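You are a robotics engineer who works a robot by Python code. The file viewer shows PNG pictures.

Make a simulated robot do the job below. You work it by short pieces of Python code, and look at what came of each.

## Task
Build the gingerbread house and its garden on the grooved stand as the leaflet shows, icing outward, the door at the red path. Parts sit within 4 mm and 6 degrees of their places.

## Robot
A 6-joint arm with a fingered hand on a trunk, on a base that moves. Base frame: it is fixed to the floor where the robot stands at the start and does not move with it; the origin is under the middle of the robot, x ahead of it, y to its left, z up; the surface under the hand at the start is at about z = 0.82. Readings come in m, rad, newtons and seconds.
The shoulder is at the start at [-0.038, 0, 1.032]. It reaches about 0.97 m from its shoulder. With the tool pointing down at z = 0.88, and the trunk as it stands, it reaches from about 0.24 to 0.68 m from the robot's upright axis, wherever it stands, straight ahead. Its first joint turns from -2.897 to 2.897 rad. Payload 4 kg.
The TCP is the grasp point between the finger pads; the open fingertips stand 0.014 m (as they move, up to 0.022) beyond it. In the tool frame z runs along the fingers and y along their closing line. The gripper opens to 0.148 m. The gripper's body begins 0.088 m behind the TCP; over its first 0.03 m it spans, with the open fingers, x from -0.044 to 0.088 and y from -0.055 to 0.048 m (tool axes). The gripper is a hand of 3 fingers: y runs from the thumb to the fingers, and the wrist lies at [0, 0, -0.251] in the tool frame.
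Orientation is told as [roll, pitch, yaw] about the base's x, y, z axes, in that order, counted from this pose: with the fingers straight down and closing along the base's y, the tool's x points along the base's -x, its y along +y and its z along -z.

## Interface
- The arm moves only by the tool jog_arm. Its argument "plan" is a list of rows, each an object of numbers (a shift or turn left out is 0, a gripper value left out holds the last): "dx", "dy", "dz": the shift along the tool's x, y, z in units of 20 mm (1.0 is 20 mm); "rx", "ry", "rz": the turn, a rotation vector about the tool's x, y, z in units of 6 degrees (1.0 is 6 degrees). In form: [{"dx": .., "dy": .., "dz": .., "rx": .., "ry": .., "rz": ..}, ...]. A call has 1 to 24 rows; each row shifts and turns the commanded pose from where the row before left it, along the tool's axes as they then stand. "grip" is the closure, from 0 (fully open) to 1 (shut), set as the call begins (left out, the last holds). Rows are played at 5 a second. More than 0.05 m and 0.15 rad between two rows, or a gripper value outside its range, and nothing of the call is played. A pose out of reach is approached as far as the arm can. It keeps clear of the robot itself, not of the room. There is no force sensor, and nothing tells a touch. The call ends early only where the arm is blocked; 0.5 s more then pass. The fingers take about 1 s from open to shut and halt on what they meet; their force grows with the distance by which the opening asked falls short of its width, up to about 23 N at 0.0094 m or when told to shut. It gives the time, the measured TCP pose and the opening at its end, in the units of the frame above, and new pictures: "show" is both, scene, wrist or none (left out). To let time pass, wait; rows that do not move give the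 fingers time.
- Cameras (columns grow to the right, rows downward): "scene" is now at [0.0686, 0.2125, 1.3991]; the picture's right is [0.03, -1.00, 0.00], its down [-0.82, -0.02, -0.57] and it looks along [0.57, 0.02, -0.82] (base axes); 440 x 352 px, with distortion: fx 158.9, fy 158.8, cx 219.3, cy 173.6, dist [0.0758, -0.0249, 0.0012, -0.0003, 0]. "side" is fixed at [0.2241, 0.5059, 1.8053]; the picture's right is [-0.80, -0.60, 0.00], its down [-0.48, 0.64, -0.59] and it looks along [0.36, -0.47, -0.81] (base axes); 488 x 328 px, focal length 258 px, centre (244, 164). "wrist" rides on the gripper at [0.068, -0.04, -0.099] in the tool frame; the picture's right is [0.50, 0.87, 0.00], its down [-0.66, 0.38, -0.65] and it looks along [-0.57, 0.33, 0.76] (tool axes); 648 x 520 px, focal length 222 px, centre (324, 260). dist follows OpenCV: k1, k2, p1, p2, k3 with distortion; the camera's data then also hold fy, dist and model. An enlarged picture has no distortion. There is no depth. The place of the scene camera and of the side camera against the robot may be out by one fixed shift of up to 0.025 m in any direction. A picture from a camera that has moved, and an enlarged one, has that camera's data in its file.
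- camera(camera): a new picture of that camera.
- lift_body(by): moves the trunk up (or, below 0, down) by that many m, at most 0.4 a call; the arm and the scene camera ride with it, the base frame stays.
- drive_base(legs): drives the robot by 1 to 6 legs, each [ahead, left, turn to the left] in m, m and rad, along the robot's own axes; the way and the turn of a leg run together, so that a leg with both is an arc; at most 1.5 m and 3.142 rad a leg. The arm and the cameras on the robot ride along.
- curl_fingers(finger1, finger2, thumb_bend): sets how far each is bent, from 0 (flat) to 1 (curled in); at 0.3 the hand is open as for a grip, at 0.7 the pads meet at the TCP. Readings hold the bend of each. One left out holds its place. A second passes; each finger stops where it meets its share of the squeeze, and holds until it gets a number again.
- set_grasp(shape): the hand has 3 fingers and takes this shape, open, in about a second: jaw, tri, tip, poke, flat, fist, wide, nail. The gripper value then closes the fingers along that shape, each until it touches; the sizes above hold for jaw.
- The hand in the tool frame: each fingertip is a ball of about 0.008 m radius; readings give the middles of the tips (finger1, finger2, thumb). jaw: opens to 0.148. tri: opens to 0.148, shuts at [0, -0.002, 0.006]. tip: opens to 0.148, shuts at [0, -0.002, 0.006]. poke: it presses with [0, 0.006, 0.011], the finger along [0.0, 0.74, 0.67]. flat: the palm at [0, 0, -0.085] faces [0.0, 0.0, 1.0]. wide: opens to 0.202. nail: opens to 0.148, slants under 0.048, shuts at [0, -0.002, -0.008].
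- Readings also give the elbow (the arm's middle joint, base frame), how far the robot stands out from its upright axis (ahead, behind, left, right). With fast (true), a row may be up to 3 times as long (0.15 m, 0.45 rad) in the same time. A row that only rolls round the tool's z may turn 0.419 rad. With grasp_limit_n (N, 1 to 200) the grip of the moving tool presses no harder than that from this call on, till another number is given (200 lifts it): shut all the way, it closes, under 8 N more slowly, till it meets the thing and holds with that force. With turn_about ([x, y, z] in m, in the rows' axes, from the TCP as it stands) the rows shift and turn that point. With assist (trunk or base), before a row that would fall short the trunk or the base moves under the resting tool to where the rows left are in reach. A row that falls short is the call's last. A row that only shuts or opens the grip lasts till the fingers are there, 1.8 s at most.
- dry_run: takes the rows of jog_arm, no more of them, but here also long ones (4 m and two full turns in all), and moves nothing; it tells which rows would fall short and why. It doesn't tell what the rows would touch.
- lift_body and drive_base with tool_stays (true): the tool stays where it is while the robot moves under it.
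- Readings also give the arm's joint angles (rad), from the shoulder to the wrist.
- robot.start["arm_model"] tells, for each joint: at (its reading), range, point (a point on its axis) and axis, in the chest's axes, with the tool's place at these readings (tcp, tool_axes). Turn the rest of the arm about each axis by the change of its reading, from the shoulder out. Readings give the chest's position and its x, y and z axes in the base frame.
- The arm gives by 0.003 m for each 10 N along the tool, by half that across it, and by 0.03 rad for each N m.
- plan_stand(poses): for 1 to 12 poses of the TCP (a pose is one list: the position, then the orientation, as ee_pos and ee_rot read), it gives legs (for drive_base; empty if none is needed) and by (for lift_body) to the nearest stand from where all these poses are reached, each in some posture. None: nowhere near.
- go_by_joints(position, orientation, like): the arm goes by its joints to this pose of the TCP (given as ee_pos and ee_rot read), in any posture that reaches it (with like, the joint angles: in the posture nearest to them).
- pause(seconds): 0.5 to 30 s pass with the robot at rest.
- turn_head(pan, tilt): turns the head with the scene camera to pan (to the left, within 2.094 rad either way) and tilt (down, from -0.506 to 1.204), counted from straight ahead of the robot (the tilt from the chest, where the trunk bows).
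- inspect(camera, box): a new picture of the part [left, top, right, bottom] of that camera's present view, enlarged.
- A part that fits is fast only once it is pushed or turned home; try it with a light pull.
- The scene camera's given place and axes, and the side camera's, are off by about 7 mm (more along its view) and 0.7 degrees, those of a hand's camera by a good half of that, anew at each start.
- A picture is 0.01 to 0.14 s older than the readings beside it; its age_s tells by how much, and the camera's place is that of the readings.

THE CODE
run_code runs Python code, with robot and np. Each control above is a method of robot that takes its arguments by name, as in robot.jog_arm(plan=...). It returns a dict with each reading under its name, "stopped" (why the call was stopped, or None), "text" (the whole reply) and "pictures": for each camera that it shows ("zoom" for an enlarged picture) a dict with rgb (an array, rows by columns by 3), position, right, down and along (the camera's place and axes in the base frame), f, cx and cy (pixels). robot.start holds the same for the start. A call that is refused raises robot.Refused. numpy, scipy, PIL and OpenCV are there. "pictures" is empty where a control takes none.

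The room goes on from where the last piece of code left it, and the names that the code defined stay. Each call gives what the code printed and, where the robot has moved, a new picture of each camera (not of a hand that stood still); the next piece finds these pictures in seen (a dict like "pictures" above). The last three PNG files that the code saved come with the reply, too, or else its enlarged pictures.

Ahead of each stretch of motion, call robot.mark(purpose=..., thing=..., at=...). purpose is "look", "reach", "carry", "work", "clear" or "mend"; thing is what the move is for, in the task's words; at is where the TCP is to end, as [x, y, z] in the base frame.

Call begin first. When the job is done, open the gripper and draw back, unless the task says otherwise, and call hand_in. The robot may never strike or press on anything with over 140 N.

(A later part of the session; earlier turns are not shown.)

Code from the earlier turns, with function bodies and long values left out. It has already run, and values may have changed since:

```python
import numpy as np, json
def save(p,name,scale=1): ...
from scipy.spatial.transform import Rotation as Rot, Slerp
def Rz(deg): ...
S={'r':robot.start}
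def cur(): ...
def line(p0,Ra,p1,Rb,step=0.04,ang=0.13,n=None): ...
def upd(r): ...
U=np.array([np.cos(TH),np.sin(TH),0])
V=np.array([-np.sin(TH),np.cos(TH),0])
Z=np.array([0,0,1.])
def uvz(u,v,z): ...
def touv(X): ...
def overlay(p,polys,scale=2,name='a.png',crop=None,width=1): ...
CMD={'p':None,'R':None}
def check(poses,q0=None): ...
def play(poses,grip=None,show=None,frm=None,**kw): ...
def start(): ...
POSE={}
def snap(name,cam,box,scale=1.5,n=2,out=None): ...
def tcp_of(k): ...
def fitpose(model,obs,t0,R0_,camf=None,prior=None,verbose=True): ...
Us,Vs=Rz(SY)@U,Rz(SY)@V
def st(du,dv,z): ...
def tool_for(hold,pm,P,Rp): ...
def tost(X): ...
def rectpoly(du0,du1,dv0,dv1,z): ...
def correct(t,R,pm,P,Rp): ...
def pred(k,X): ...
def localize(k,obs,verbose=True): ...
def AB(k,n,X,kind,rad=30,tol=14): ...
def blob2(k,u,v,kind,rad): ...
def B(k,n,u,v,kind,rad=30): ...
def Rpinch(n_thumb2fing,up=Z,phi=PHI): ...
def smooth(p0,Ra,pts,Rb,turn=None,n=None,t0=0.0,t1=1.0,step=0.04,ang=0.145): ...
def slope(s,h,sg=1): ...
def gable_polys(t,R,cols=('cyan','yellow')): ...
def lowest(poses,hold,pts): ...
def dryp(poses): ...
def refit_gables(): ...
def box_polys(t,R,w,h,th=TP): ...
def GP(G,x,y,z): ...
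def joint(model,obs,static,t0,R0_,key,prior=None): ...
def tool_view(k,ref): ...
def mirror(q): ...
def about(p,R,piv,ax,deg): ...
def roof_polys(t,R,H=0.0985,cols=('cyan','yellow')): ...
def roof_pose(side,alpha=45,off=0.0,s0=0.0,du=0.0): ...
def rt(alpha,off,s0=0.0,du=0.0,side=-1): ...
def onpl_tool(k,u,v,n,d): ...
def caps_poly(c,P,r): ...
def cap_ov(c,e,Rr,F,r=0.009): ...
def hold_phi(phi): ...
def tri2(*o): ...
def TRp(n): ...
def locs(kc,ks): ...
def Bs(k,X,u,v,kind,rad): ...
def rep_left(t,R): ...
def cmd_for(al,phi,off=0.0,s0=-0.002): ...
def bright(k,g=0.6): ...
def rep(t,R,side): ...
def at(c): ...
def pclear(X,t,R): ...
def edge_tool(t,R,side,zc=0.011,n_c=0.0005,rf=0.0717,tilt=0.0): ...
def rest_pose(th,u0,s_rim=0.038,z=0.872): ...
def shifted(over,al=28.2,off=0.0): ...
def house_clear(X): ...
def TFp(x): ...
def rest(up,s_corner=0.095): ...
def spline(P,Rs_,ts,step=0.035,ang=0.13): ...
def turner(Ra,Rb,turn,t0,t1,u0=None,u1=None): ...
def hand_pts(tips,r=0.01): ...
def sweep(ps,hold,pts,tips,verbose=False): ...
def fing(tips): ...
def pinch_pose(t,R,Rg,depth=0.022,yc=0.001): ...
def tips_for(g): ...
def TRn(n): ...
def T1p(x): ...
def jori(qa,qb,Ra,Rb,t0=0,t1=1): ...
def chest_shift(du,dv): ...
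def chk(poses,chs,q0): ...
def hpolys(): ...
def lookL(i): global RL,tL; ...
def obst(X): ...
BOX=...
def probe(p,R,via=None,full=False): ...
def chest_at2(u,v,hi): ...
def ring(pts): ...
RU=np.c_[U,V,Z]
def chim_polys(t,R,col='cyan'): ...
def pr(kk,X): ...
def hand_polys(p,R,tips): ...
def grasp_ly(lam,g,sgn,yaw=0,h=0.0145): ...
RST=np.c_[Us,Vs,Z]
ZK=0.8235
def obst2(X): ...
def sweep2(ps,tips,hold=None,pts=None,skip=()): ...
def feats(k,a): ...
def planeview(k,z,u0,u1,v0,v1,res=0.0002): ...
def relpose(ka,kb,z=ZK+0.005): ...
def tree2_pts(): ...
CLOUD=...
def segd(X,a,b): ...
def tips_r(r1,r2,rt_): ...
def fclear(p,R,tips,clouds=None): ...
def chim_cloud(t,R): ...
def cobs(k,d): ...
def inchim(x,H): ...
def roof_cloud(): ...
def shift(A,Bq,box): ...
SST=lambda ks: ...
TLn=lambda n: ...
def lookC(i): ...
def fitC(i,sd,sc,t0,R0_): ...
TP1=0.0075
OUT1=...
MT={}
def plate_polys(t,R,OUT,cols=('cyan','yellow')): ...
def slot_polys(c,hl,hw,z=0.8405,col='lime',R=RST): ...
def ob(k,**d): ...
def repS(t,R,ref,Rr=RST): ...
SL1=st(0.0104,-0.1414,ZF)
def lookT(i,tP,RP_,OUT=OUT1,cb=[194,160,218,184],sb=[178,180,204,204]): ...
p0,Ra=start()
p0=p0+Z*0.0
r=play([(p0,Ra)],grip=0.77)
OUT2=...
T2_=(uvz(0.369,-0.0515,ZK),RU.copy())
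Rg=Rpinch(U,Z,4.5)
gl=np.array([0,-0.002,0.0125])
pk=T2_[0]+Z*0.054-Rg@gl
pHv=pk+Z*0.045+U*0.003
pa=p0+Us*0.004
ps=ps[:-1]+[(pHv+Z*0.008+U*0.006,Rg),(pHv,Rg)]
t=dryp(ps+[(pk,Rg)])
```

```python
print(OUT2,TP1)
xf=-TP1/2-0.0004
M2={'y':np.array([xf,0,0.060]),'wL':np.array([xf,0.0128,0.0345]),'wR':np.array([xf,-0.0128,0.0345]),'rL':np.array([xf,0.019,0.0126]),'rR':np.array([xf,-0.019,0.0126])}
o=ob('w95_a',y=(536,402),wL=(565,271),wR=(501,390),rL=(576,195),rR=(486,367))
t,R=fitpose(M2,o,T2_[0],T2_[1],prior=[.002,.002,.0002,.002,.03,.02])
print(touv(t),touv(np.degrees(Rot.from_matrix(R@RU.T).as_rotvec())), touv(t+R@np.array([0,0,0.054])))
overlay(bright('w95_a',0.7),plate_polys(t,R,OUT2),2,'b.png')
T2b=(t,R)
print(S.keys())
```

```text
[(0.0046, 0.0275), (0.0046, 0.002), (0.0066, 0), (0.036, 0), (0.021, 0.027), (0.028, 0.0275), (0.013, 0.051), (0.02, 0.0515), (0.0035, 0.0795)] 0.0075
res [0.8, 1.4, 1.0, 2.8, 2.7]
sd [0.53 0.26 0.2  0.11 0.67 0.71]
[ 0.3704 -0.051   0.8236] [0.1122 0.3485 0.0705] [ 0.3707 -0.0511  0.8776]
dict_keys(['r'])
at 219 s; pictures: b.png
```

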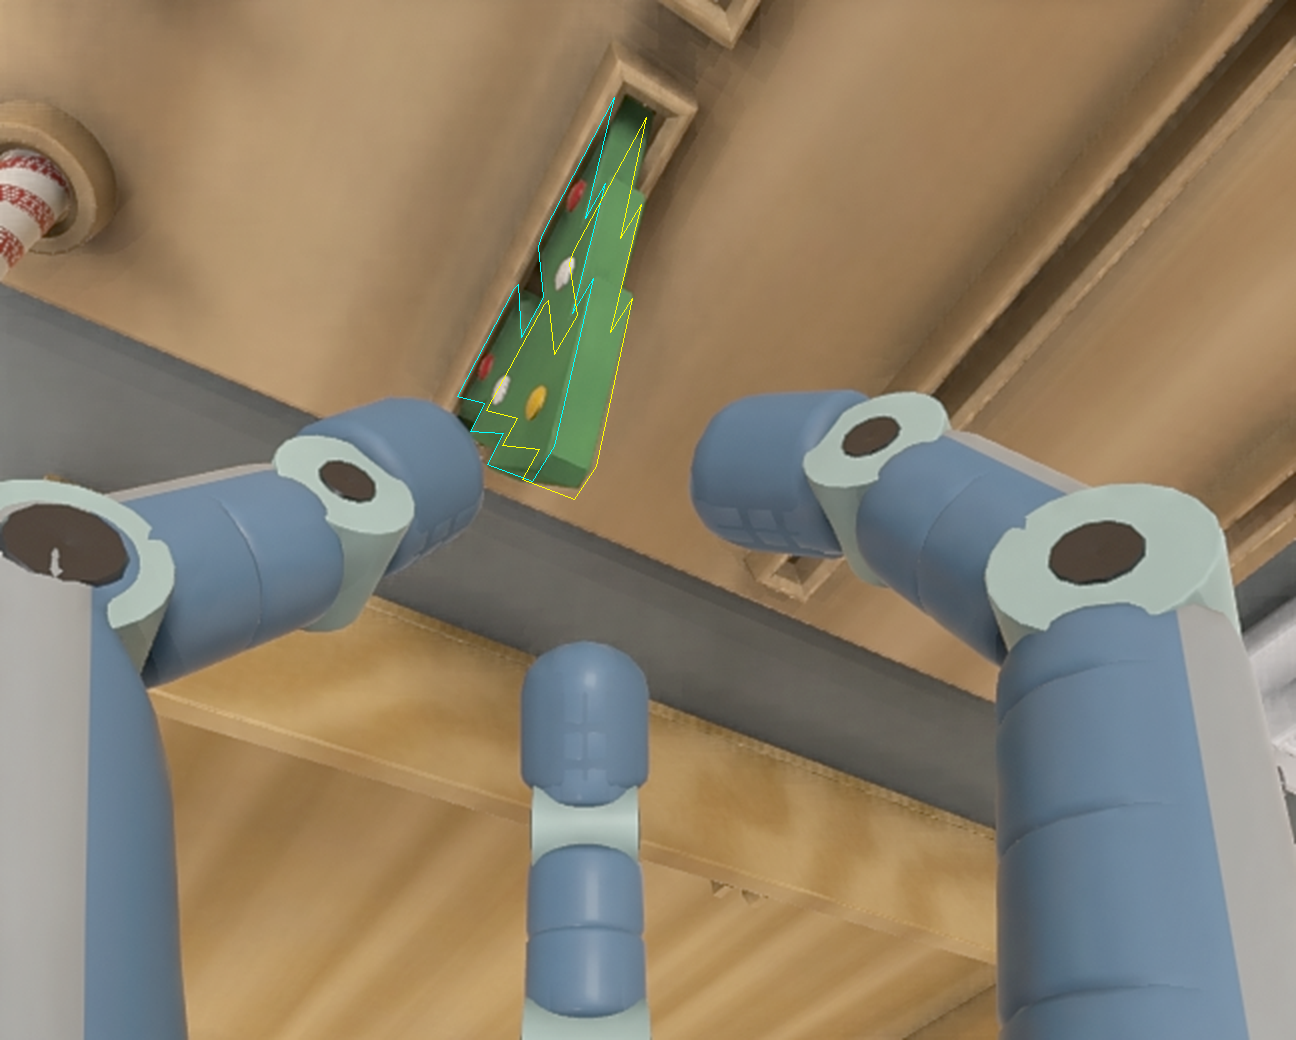

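```python
pA=uvz(0.3732,-0.0513,0.905); pB=uvz(0.3722,-0.0513,0.892)
robot.mark(purpose='reach',thing='upper tree half',at=list(pB))
p0=CMD['p']
ps=[(p0+(pA-p0)*s,Rg) for s in (0.25,0.5,0.75,1.0)]+[(pA+(pB-pA)*s,Rg) for s in (0.55,0.9,1.0)]
play(ps)
snap('w96_a','wrist',[250,140,420,310],2); overlay(bright('w96_a',0.7),plate_polys(*T2b,OUT2),2,'b.png')
```

```text
t 220.3 uvz [ 0.3731 -0.0493  0.8924] err mm [0.9 2.  0.4] deg [-0.17  0.26 -0.31] w 0.0353 q [-0.468, -0.508, 0.0, 2.45, -0.171, 0.937, 0.55] stopped None
{"joints allow a turn about the tool's z of": [2.443, -3.491]}
at 220 s; pictures: scene, wrist, side, b.png
```

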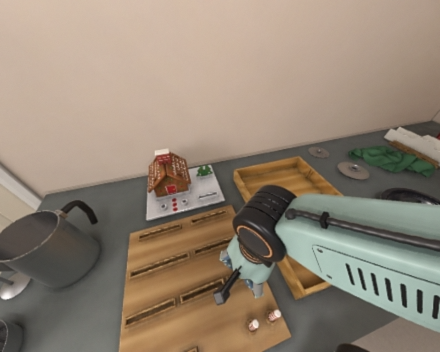

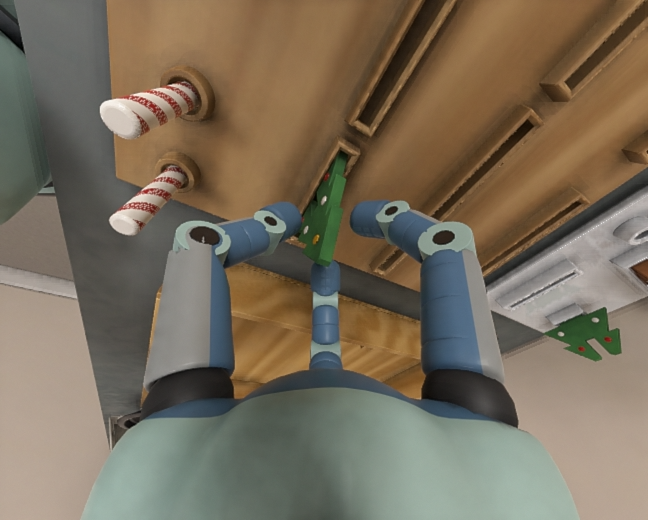

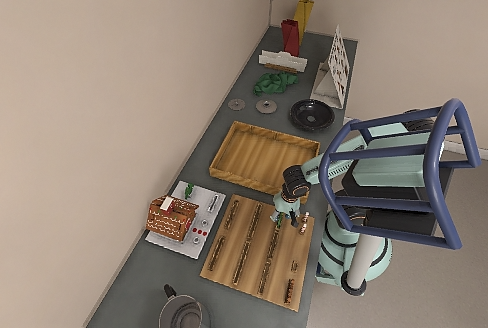

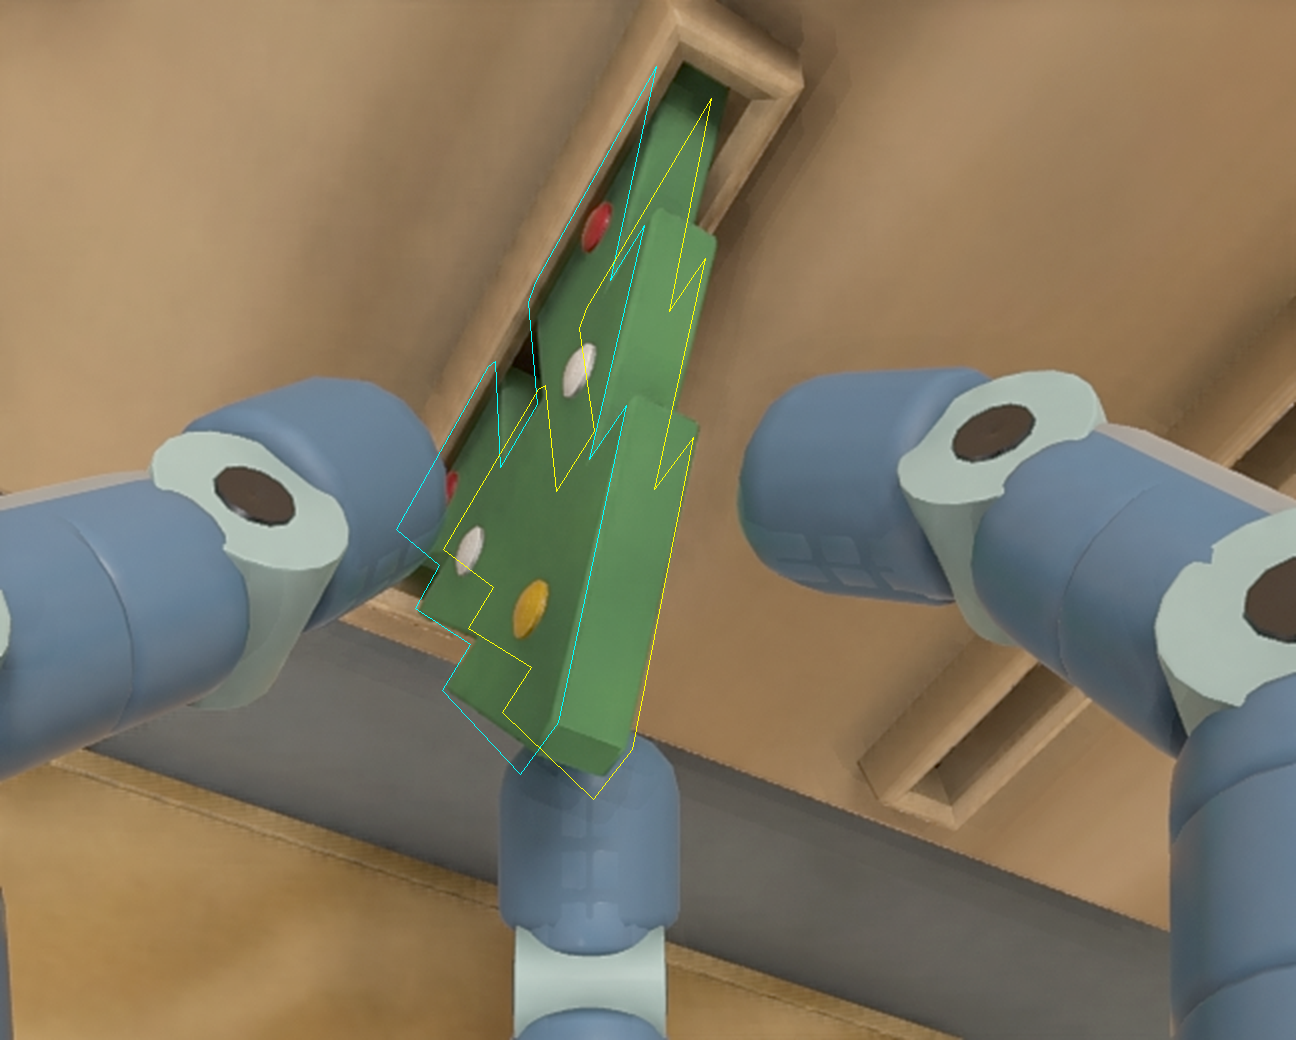

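```python
o=ob('w96_a',y=(531,608),wL=(579,369),wR=(469,550),rL=(597,227))
t,R=fitpose(M2,o,T2b[0],T2b[1],prior=[.002,.002,.001,.002,.01,.01])
p,Rt=cur()
print(touv(t),'in tool',(Rt.T@(t+R@np.array([0,0,0.056])-p)*1000).round(1), touv(np.degrees(Rot.from_matrix(R@RU.T).as_rotvec())))
print([ (k,v) for k,v in S['r'].items() if k not in ('text','pictures')])
```

```text
res [0.5, 0.4, 0.7, 1.9]
sd [0.46 0.4  0.94 0.11 0.39 0.44]
[ 0.3698 -0.0491  0.8257] in tool [ 0.1 -3.8 10.4] [ 0.1285  0.3006 -0.0505]
[('stopped', None), ('t', 220.3), ('ee_pos', [0.3701, 0.0684, 0.8924]), ('ee_rot', [0.074, -0.003, -1.262]), ('gripper_width', 0.0353), ('shape', 'jaw'), ('bend', [0.61, 0.61, 0.6]), ('fingertips', [[0.022, 0.012, 0.0063], [-0.0221, 0.0118, 0.0059], [-0.0002, -0.0255, 0.0062]]), ('joint angles', [-0.468, -0.508, 0.0, 2.45, -0.171, 0.937, 0.55]), ('elbow', [0.1365, -0.1639, 1.2955]), ("joints allow a turn about the tool's z of", [2.443, -3.491]), ('trunk travel left (down, up)', [-0.083, 0.234]), ('robot x, y, heading', [0.1971, -0.0722, 0.302]), ('stands out', [0.26, 0.317, 0.355, 0.26]), ('chest position', [0.1402, -0.0929, 0.9365]), ('chest axes', [[0.9289, 0.2954, -0.2233], [-0.3031, 0.953, 0.0], [0.2128, 0.0677, 0.9748]]), ('head pan, tilt', [-0.302, 0.749])]
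at 220 s; pictures: none, as the robot has not moved
```

```python
robot.mark(purpose='reach',thing='upper tree half',at=list(CMD['p']))
r=upd(robot.curl_fingers(finger1=0.662,finger2=0.662,thumb_bend=0.77))
print(r['bend'],r['fingertips'],r['gripper_width'])
snap('w97_a','wrist',[250,140,420,310],2); save(bright('w97_a',0.7),'b.png',2)
```

```text
[0.65, 0.64, 0.69] [[0.0137, 0.0104, 0.0076], [-0.0139, 0.0108, 0.0072], [0.0, -0.0102, 0.0062]] 0.0094
at 222 s; pictures: scene, wrist, side, b.png
```

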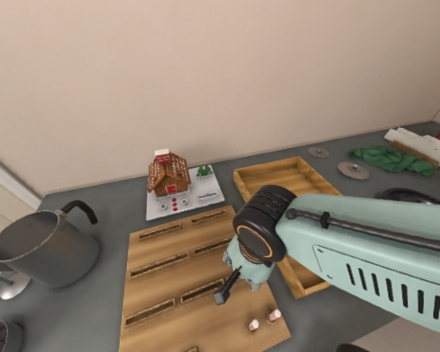

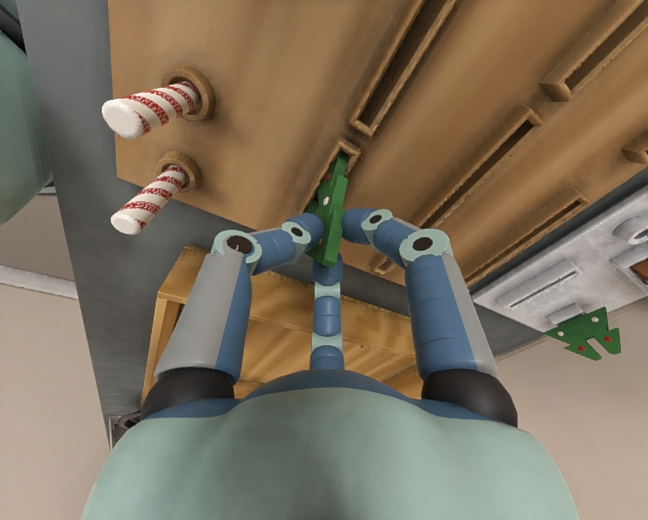

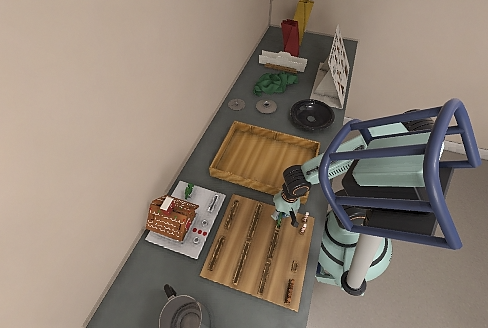

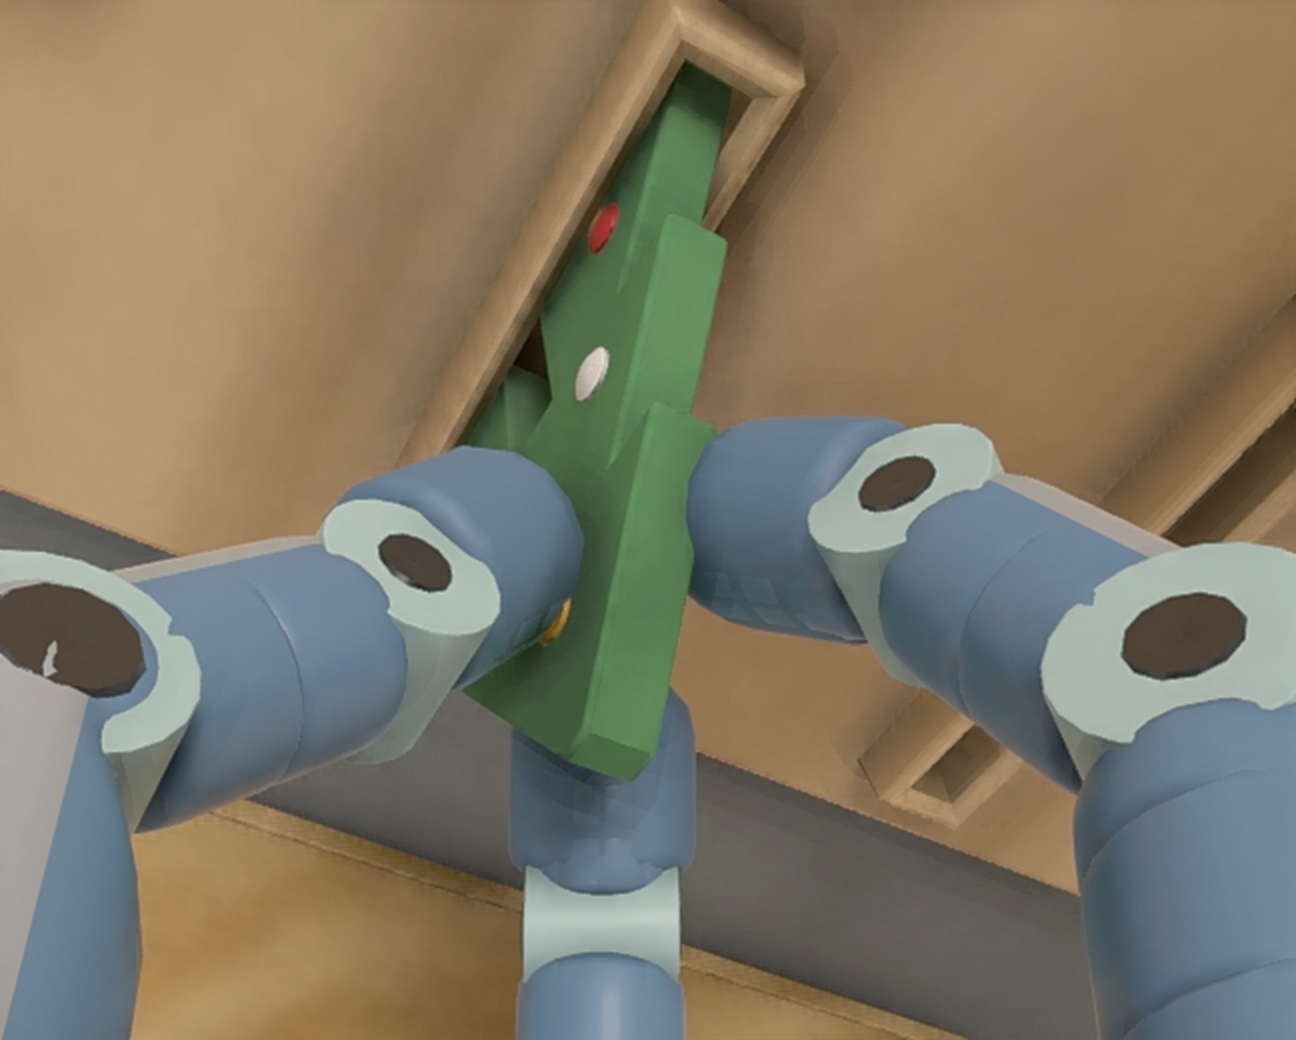

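```python
print(BOX.keys())
p,Rt=cur()
tt=T2b[0]; HOLD2=(Rt.T@(tt+0.001*U+0.0017*V-p),Rt.T@RU)
print(HOLD2[0]*1000)
RP2=Rz(90)@RST if abs(Rz(90)[0,1]+1)<1e-6 else Rz(np.pi/2)@RST
print(np.round(RP2.T@Vs,3),np.round(RP2.T@Us,3))
SL2=SL1.copy(); SL2[2]=0.842
pH,RH=tool_for(HOLD2,[0,0,0],SL2+Z*(0.893-0.842+0.016),RP2)
print(touv(pH))
```

```text
dict_keys(['caneL', 'caneR', 'fence', 'tree2', 'sock', 'rim3', 'rim1', 'chimney', 'tree1'])
[ 1.0986 -6.9839 69.0114]
[1. 0. 0.] [ 0. -1.  0.]
[ 0.7693 -0.0404  0.9783]
at 222 s; pictures: none, as the robot has not moved
```

```python
DEG=abs(Rz(90)[0,1]+1)<1e-6
p0,R0c=CMD['p'],CMD['R']
up=[(p0+Z*0.007-U*0.0005,R0c),(p0+Z*0.017-U*0.0005,R0c),(p0+Z*0.034,R0c)]
P=[up[-1][0],uvz(0.395,-0.05,0.958),uvz(0.50,-0.047,0.985),uvz(0.66,-0.043,0.992),uvz(0.75,-0.0408,0.988),pH]
ps=up+spline(P,turner(R0c,RH,90 if DEG else np.pi/2,0.03,0.9),None,0.036,0.13)
print(len(ps)); print(dryp(ps)[:400])
pts=[[x,y*s,z] for x in(-.004,.004) for s in (1,-1) for y,z in OUT2]
print(sweep2(ps[3:],S['r']['fingertips'],HOLD2,pts,skip=('tree2',)))
```

```text
17
every row is in reach

{'house': 48.2, 'wall': 44.5, 'rim3': 48.8, 'tree1': 16.1}
at 222 s; pictures: scene, wrist, side
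```

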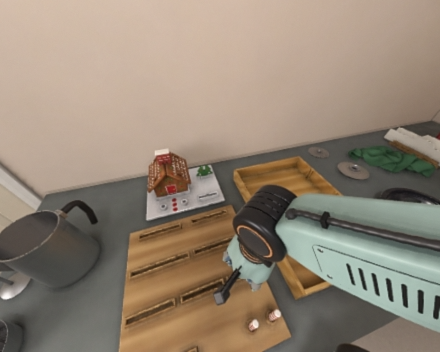

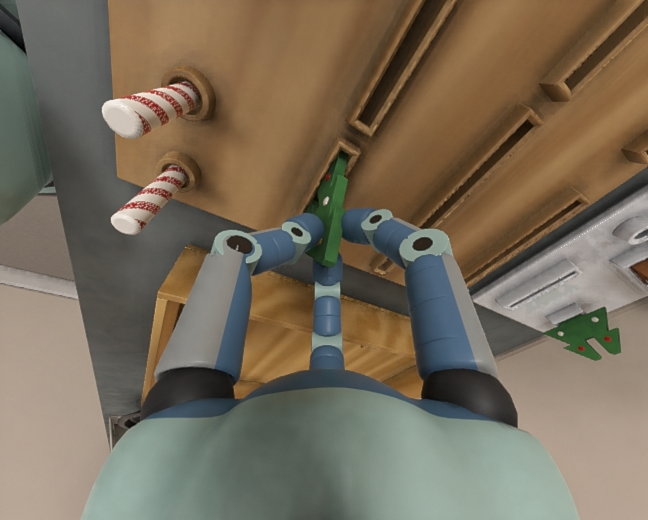

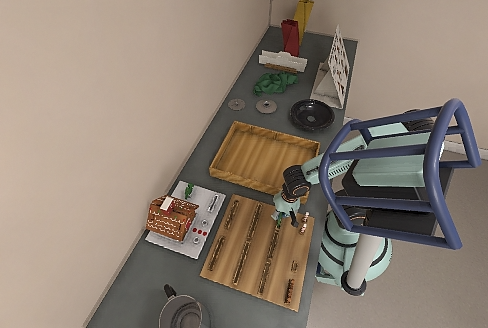

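```python
robot.mark(purpose='carry',thing='upper tree half',at=list(pH))
play(ps)
p,Rt=cur(); tP=p+Rt@HOLD2[0]; RP_=Rt@HOLD2[1]
lookT(98,tP,RP_,OUT2,cb=[188,146,222,186],sb=[172,168,208,204])
```

```text
t 225.5 uvz [ 0.769  -0.0399  0.9776] err mm [-0.3  0.5 -0.7] deg [-0.22  0.29 -0.07] w 0.0084 q [-0.14, 0.593, 0.0, 0.665, 0.044, 1.649, -1.415] stopped None
{"joints allow a turn about the tool's z of": [4.363, -1.571]}
at 225 s; pictures: scene, wrist, side, a.png, b.png, c.png
```

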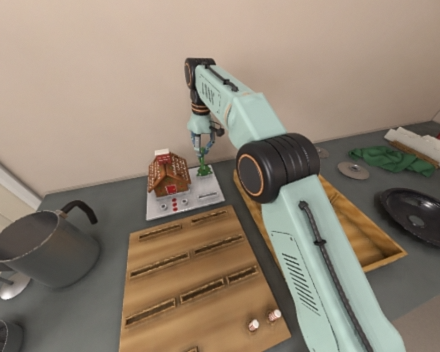

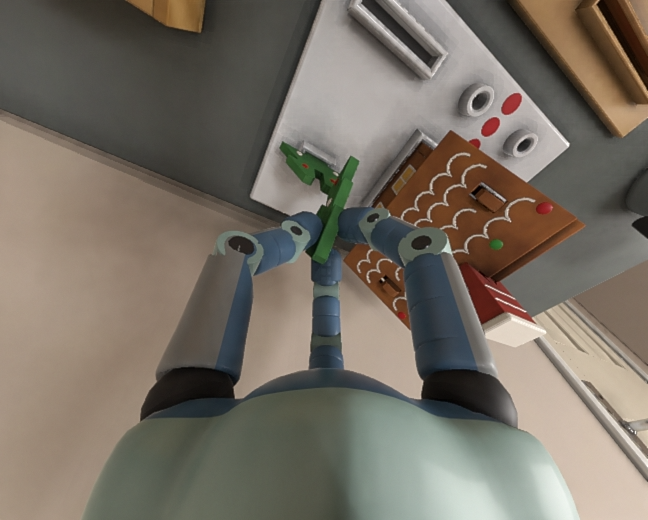

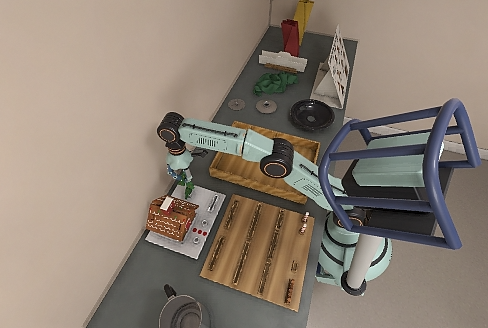

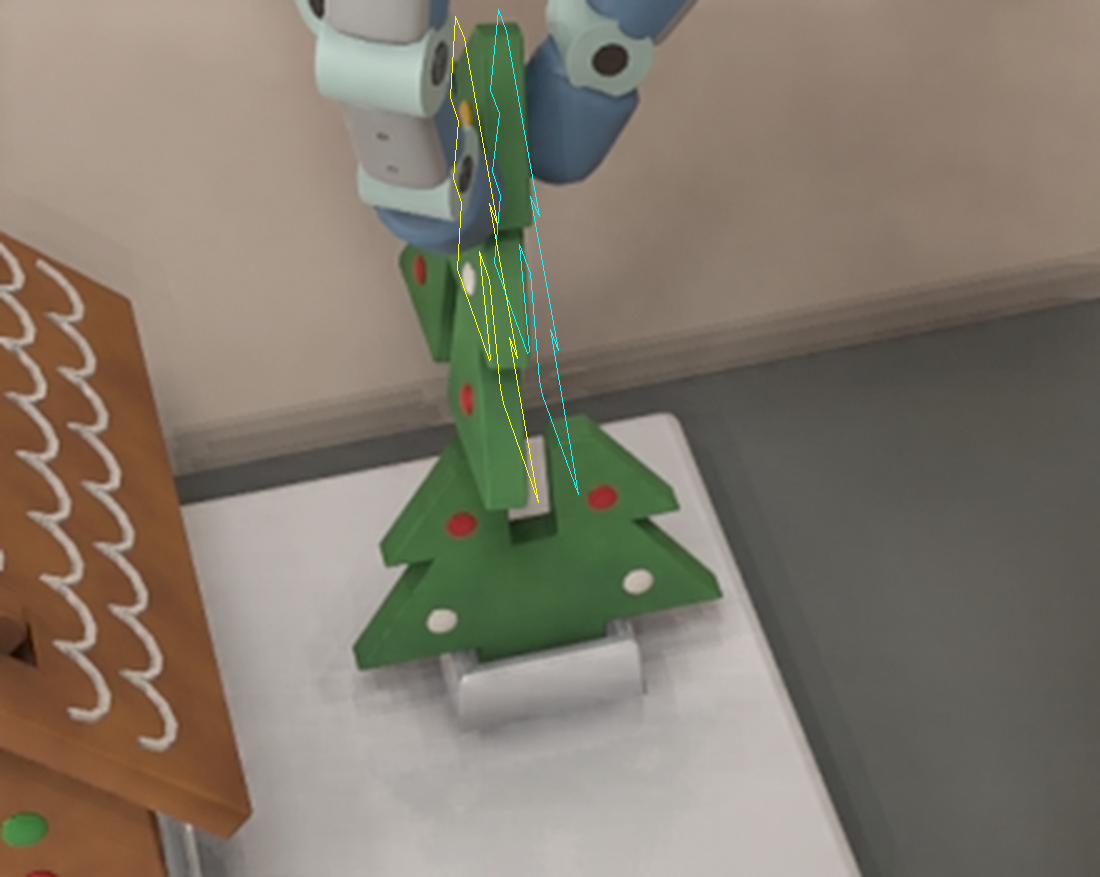

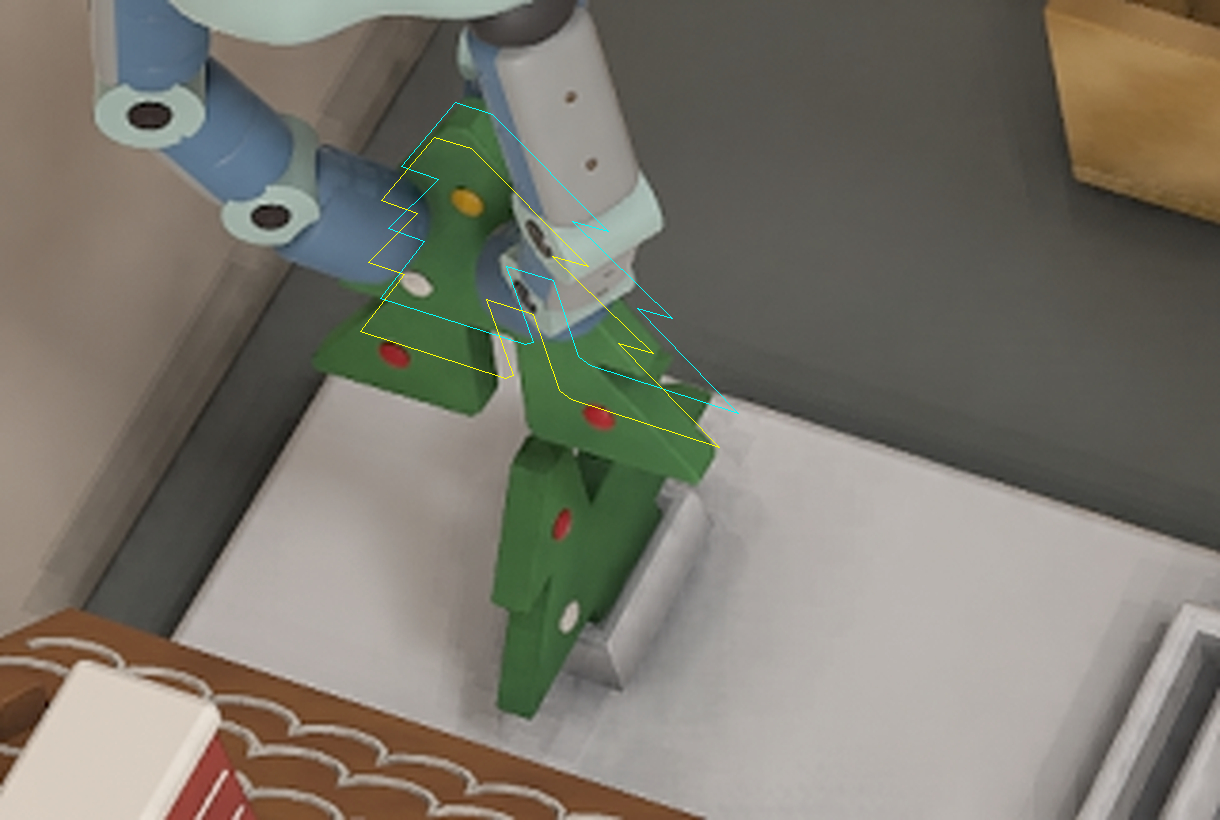

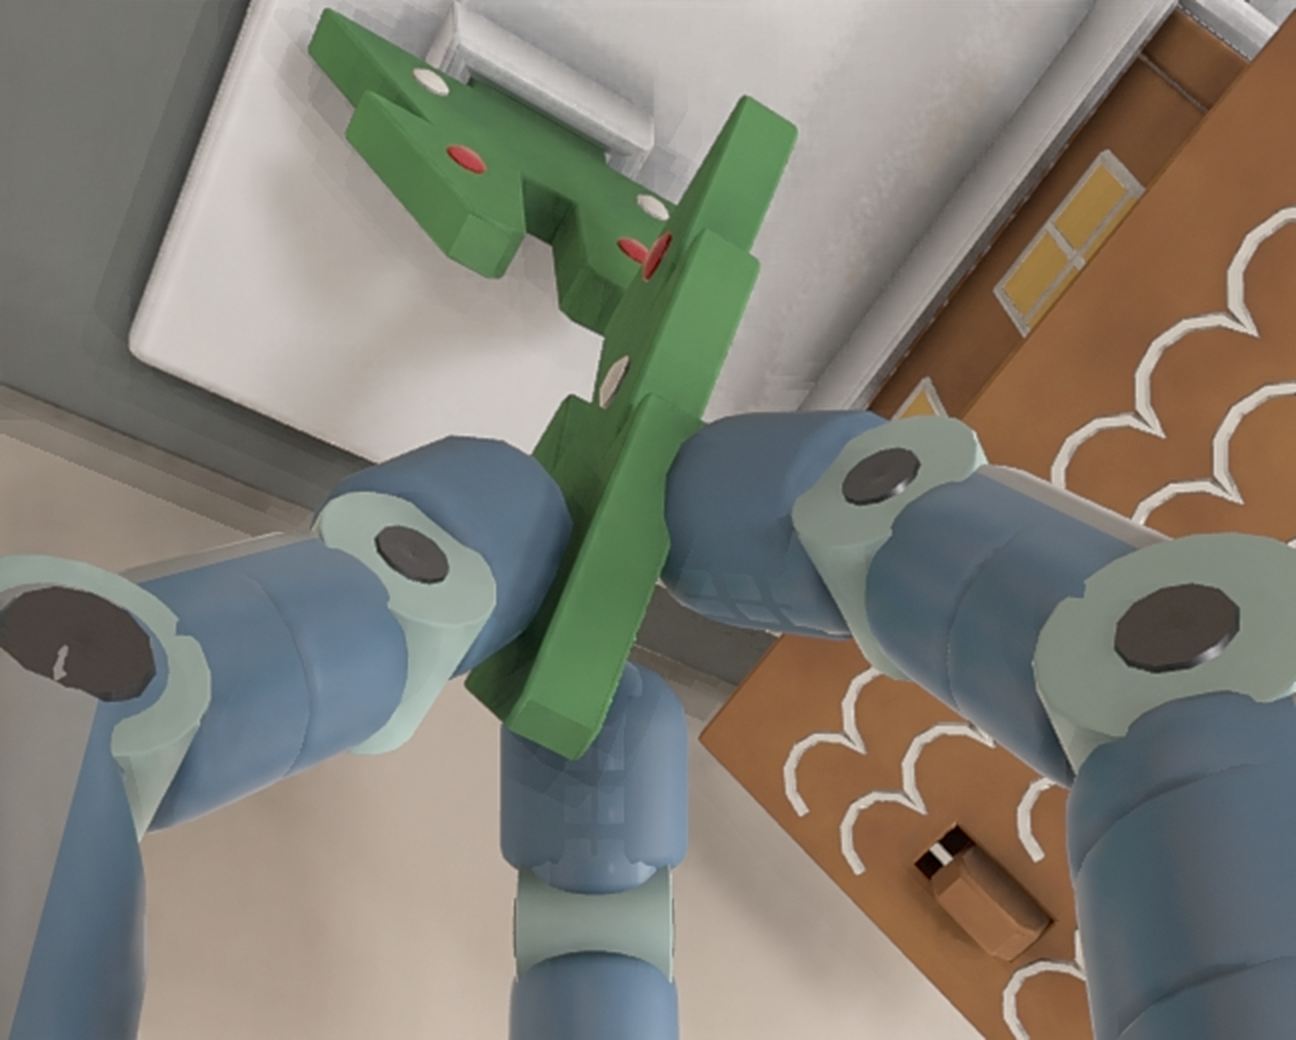

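```python
print({k:(np.array(v)*1000).round(1).tolist() for k,v in MT.items()}); print(OUT1)
print(S['r']['bend'],S['r']['fingertips'])
xb=-xf
M2.update({k+'b':v*np.array([-1,1,1]) for k,v in list(M2.items()) if not k.endswith('b')})
oc=ob('c98_b',yb=(465,112),wLb=(468,278),rLb=(467,398),rRb=(419,269))
os_=ob('s98_b',yb=(467,201),wRb=(417,284),rRb=(395,354),rLb=(598,416))
ow=ob('w98_a',rL=(657,256),wL=(614,380))
t,R=fitpose(M2,oc+os_+ow,tP,RP_)
repS(t,R,SL2,RP2)
overlay(bright('c98_b',0.8),plate_polys(t,R,OUT2)+plate_polys(SL1,RST,OUT1),2.5,'a.png'); overlay(bright('s98_b',0.8),plate_polys(t,R,OUT2)+plate_polys(SL1,RST,OUT1),2.5,'b.png'); overlay(bright('w98_a',0.7),plate_polys(t,R,OUT2)+plate_polys(SL1,RST,OUT1),2,'c.png')
```

```text
{'whiteFL': [-4.5, 20.1, 26.1], 'redFL': [-4.5, 14.1, 50.2], 'tab0FL': [-3.8, 13.0, 0.0], 'tab1FL': [-3.8, 13.0, 17.5], 't1FL': [-3.8, 37.1, 17.5], 'inFL': [-3.8, 19.5, 43.0], 't2FL': [-3.8, 29.3, 43.3], 'topoFL': [-3.8, 13.0, 66.0], 'topiFL': [-3.8, 6.8, 66.0], 'sl1FL': [-3.8, 4.6, 63.8], 'sl0FL': [-3.8, 4.6, 42.6], 'whiteFR': [-4.5, -20.1, 26.1], 'redFR': [-4.5, -14.1, 50.2], 'tab0FR': [-3.8, -13.0, 0.0], 'tab1FR': [-3.8, -13.0, 17.5], 't1FR': [-3.8, -37.1, 17.5], 'inFR': [-3.8, -19.5, 43.0], 't2FR': [-3.8, -29.3, 43.3], 'topoFR': [-3.8, -13.0, 66.0], 'topiFR': [-3.8, -6.8, 66.0], 'sl1FR': [-3.8, -4.6, 63.8], 'sl0FR': [-3.8, -4.6, 42.6], 'whiteBL': [4.5, 20.1, 26.1], 'redBL': [4.5, 14.1, 50.2], 'tab0BL': [3.8, 13.0, 0.0], 'tab1BL': [3.8, 13.0, 17.5], 't1BL': [3.8, 37.1, 17.5], 'inBL': [3.8, 19.5, 43.0], 't2BL': [3.8, 29.3, 43.3], 'topoBL': [3.8, 13.0, 66.0], 'topiBL': [3.8, 6.8, 66.0], 'sl1BL': [3.8, 4.6, 63.8], 'sl0BL': [3.8, 4.6, 42.6], 'whiteBR': [4.5, -20.1, 26.1], 'redBR': [4.5, -14.1, 50.2], 'tab0BR': [3.8, -13.0, 0.0], 'tab1BR':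 [3.8, -13.0, 17.5], 't1BR': [3.8, -37.1, 17.5], 'inBR': [3.8, -19.5, 43.0], 't2BR': [3.8, -29.3, 43.3], 'topoBR': [3.8, -13.0, 66.0], 'topiBR': [3.8, -6.8, 66.0], 'sl1BR': [3.8, -4.6, 63.8], 'sl0BR': [3.8, -4.6, 42.6]}
[(0.013, 0), (0.013, 0.0175), (0.0371, 0.0175), (0.0195, 0.043), (0.0293, 0.0433), (0.013, 0.066), (0.0068, 0.066), (0.0046, 0.0638), (0.0046, 0.0426)]
[0.66, 0.66, 0.7] [[0.0138, 0.0076, 0.0063], [-0.0121, 0.008, 0.006], [-0.0001, -0.011, 0.0073]]
res [2.7, 1.9, 1.6, 1.6, 1.9, 1.1, 3.3, 0.5, 5.1, 3.1]
sd [0.4  0.41 0.44 0.67 0.72 0.83]
off mm [ 0.1 10.8 66.6] rot [10.47  0.33  1.52]
at 225 s; pictures: a.png, b.png, c.png
```

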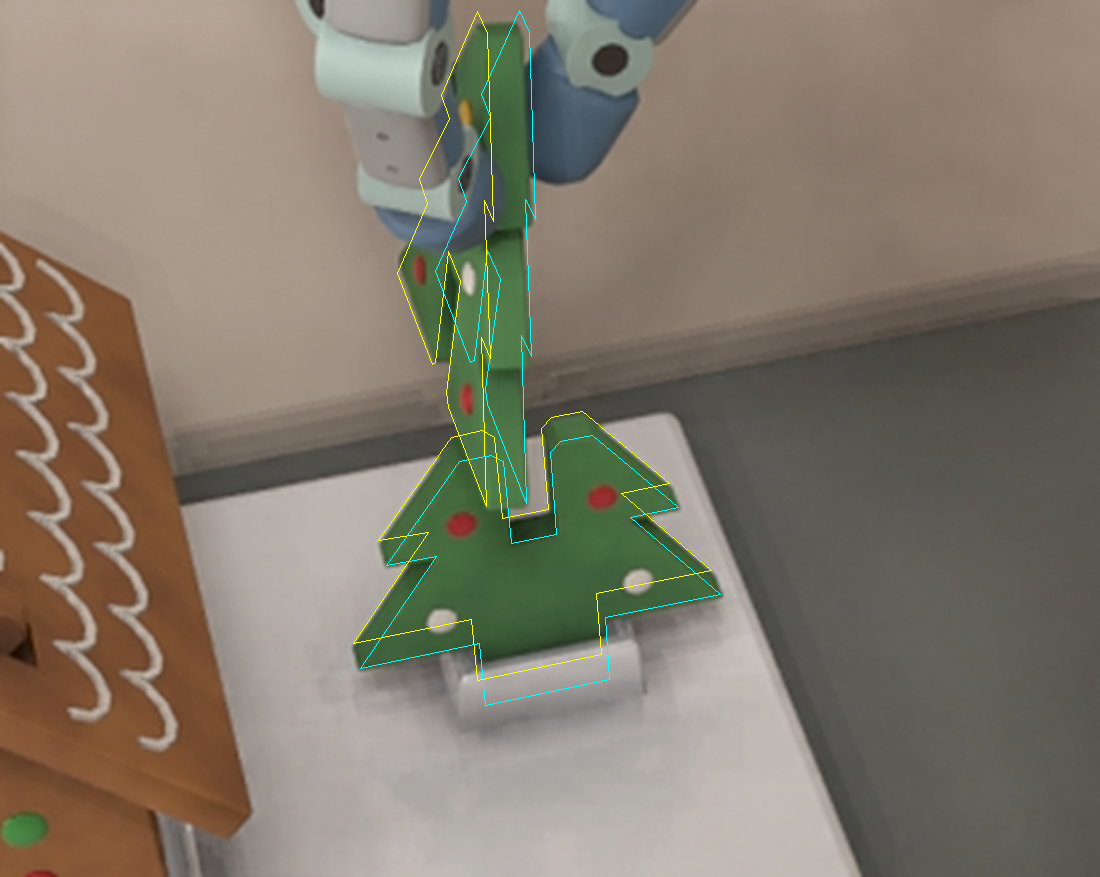

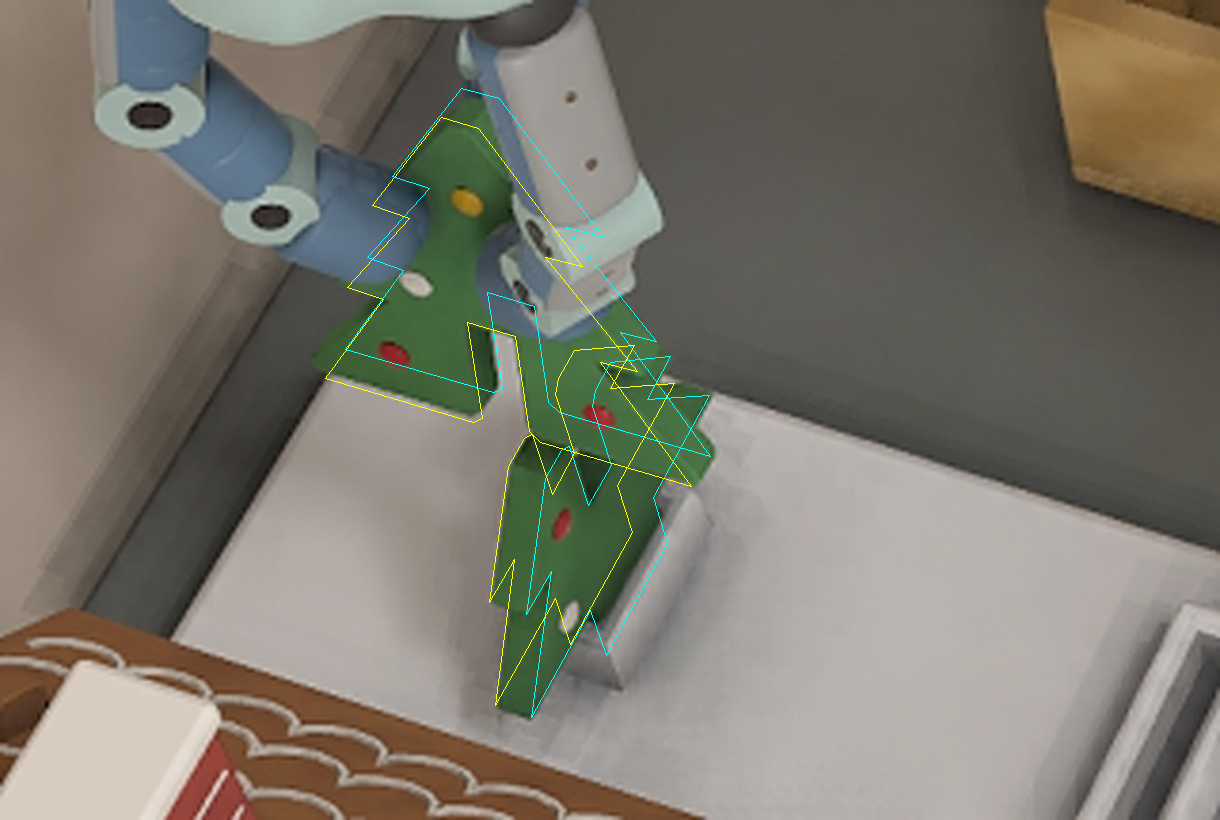

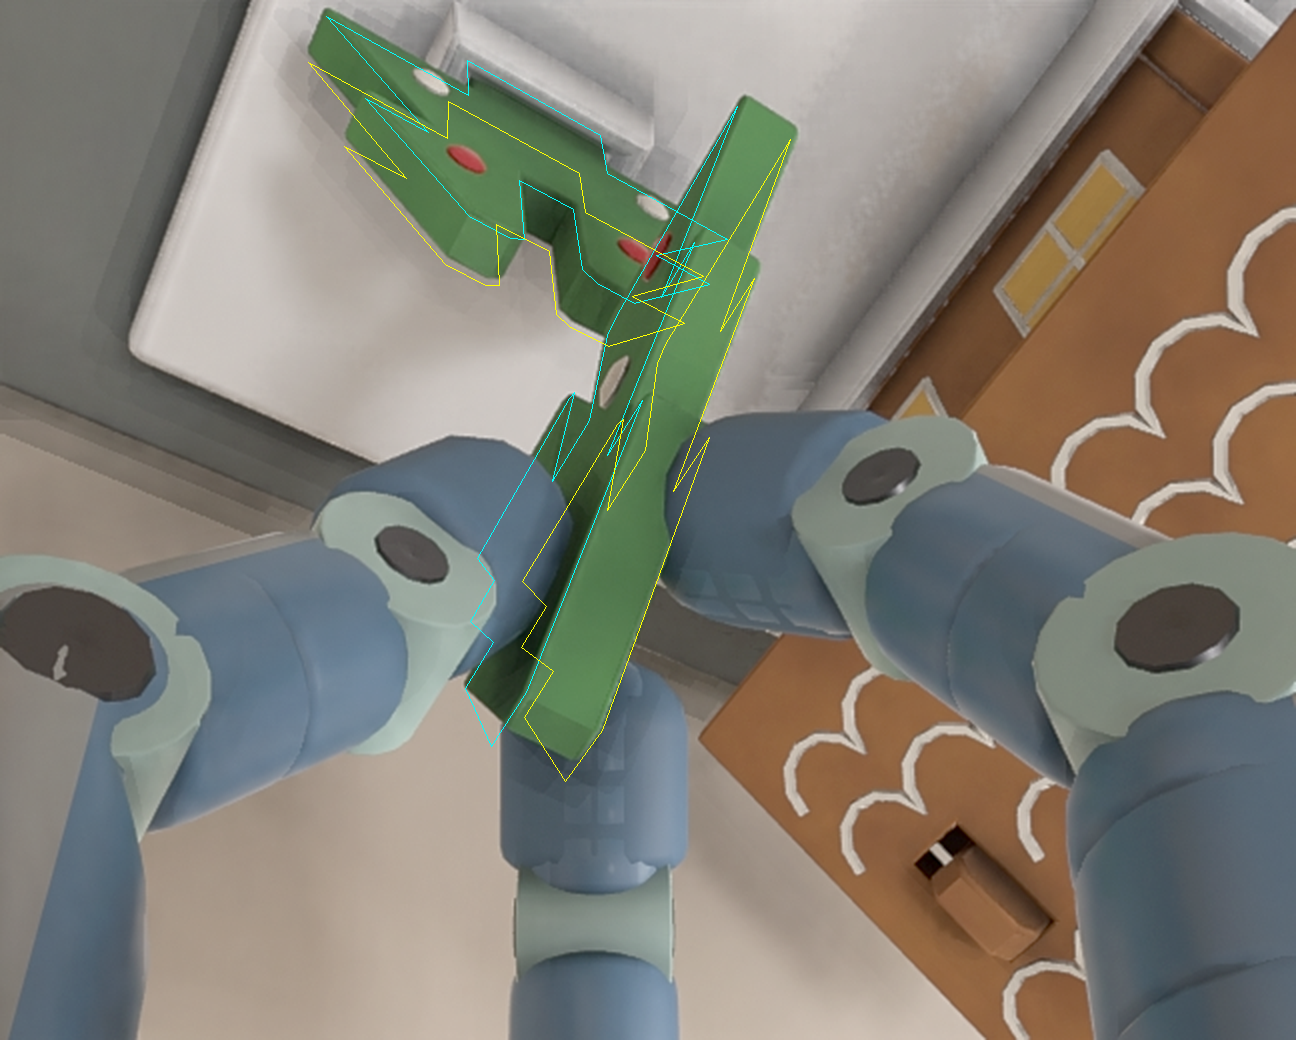

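```python
stat=[('w98_a',SL1+RST@MT[n],*v) for n,v in dict(whiteFR=(431,81),redFR=(467,159),whiteFL=(653,207)).items()]
# refine the dot heights along with the pose
def fitall():
    key=('wrist',POSE['w98_a']['stop'])
    obs=oc+os_+ow
    t1,R1=joint(M2,obs,stat,t,R,key)
    return t1,R1
t,R=fitall(); repS(t,R,SL2,RP2)
p,Rt=tcp_of('w98_a'); HOLD2=(Rt.T@(t-p),Rt.T@R); print((HOLD2[0]*1000).round(1))
OUT2=[(0.0046,0.0272),(0.0046,0.002),(0.0066,0),(0.037,0),(0.037,0.0012),(0.021,0.0265),(0.029,0.0268),(0.029,0.028),(0.0135,0.0508),(0.0205,0.051),(0.0205,0.052),(0.0025,0.078)]
pts=[[x,y*s,z] for x in(-.004,.004) for s in (1,-1) for y,z in OUT2]
seq=[correct(t,R,[0,0,0],SL2+Z*h,RP2) for h in (0.057,0.03,0.008)]
print(dryp(seq)[:200]); print(sweep2(seq,S['r']['fingertips'],skip=('tree2',)), sweep2(seq[-1:],tips_for(0.75),skip=('tree2',)))
print(fclear(*seq[-1],tips_for(0.75),{'roof':CLOUD['roof']}))
```

```text
res [1.8 1.9 2.1 1.1 1.1 0.3 2.7 1.2 2.3 1.2 0.2 0.8 1.3] stop [ 0.5  0.4  1.1 -1.2 -0.  -0.1]
off mm [ 0.4 10.8 66.7] rot [10.28  0.49  1.63]
[ 0.3  3.7 69.7]
every row is in reach

{'house': 37.0, 'wall': 46.9, 'tree1': 4.2} {'house': 32.4, 'wall': 40.2, 'tree1': 5.7}
{}
at 225 s; pictures: scene, wrist, side
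```

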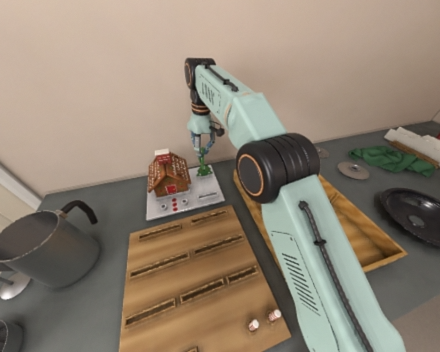

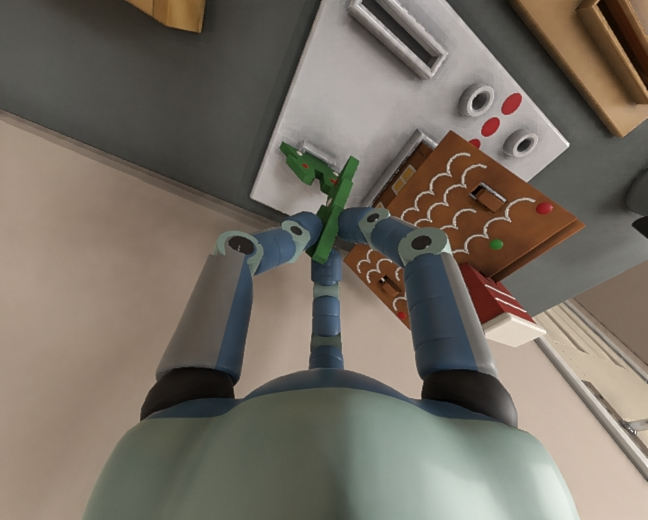

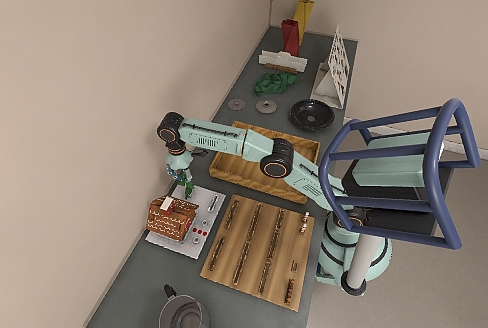

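```python
pN,RN=correct(t,R,[0,0,0],SL2+Z*0.056,RP2)
robot.mark(purpose='carry',thing='upper tree half',at=list(pN))
ps=line(CMD['p'],CMD['R'],pN,RN,n=4); ps.append(ps[-1])
play(ps)
p,Rt=cur(); tP=p+Rt@HOLD2[0]; RP_=Rt@HOLD2[1]
lookT(99,tP,RP_,OUT2,cb=[188,146,222,186],sb=[172,168,208,204])
save(bright('c99_b',0.8),'a.png',2.5); save(bright('s99_b',0.8),'b.png',2.5)
print(S['r']['bend'],S['r']['fingertips'])
```

```text
t 226.7 uvz [ 0.7694 -0.0393  0.9672] err mm [ 1.1 -0.7 -1. ] deg [ 0.02  0.11 -0.25] w 0.0084 q [-0.22, 0.613, 0.0, 0.663, -0.15, 1.658, -1.323] stopped None
{"joints allow a turn about the tool's z of": [4.189, -1.571]}
[0.66, 0.66, 0.7] [[0.0142, 0.007, 0.0059], [-0.0121, 0.008, 0.006], [-0.0001, -0.011, 0.0073]]
at 227 s; pictures: scene, wrist, side, c.png, a.png, b.png
```

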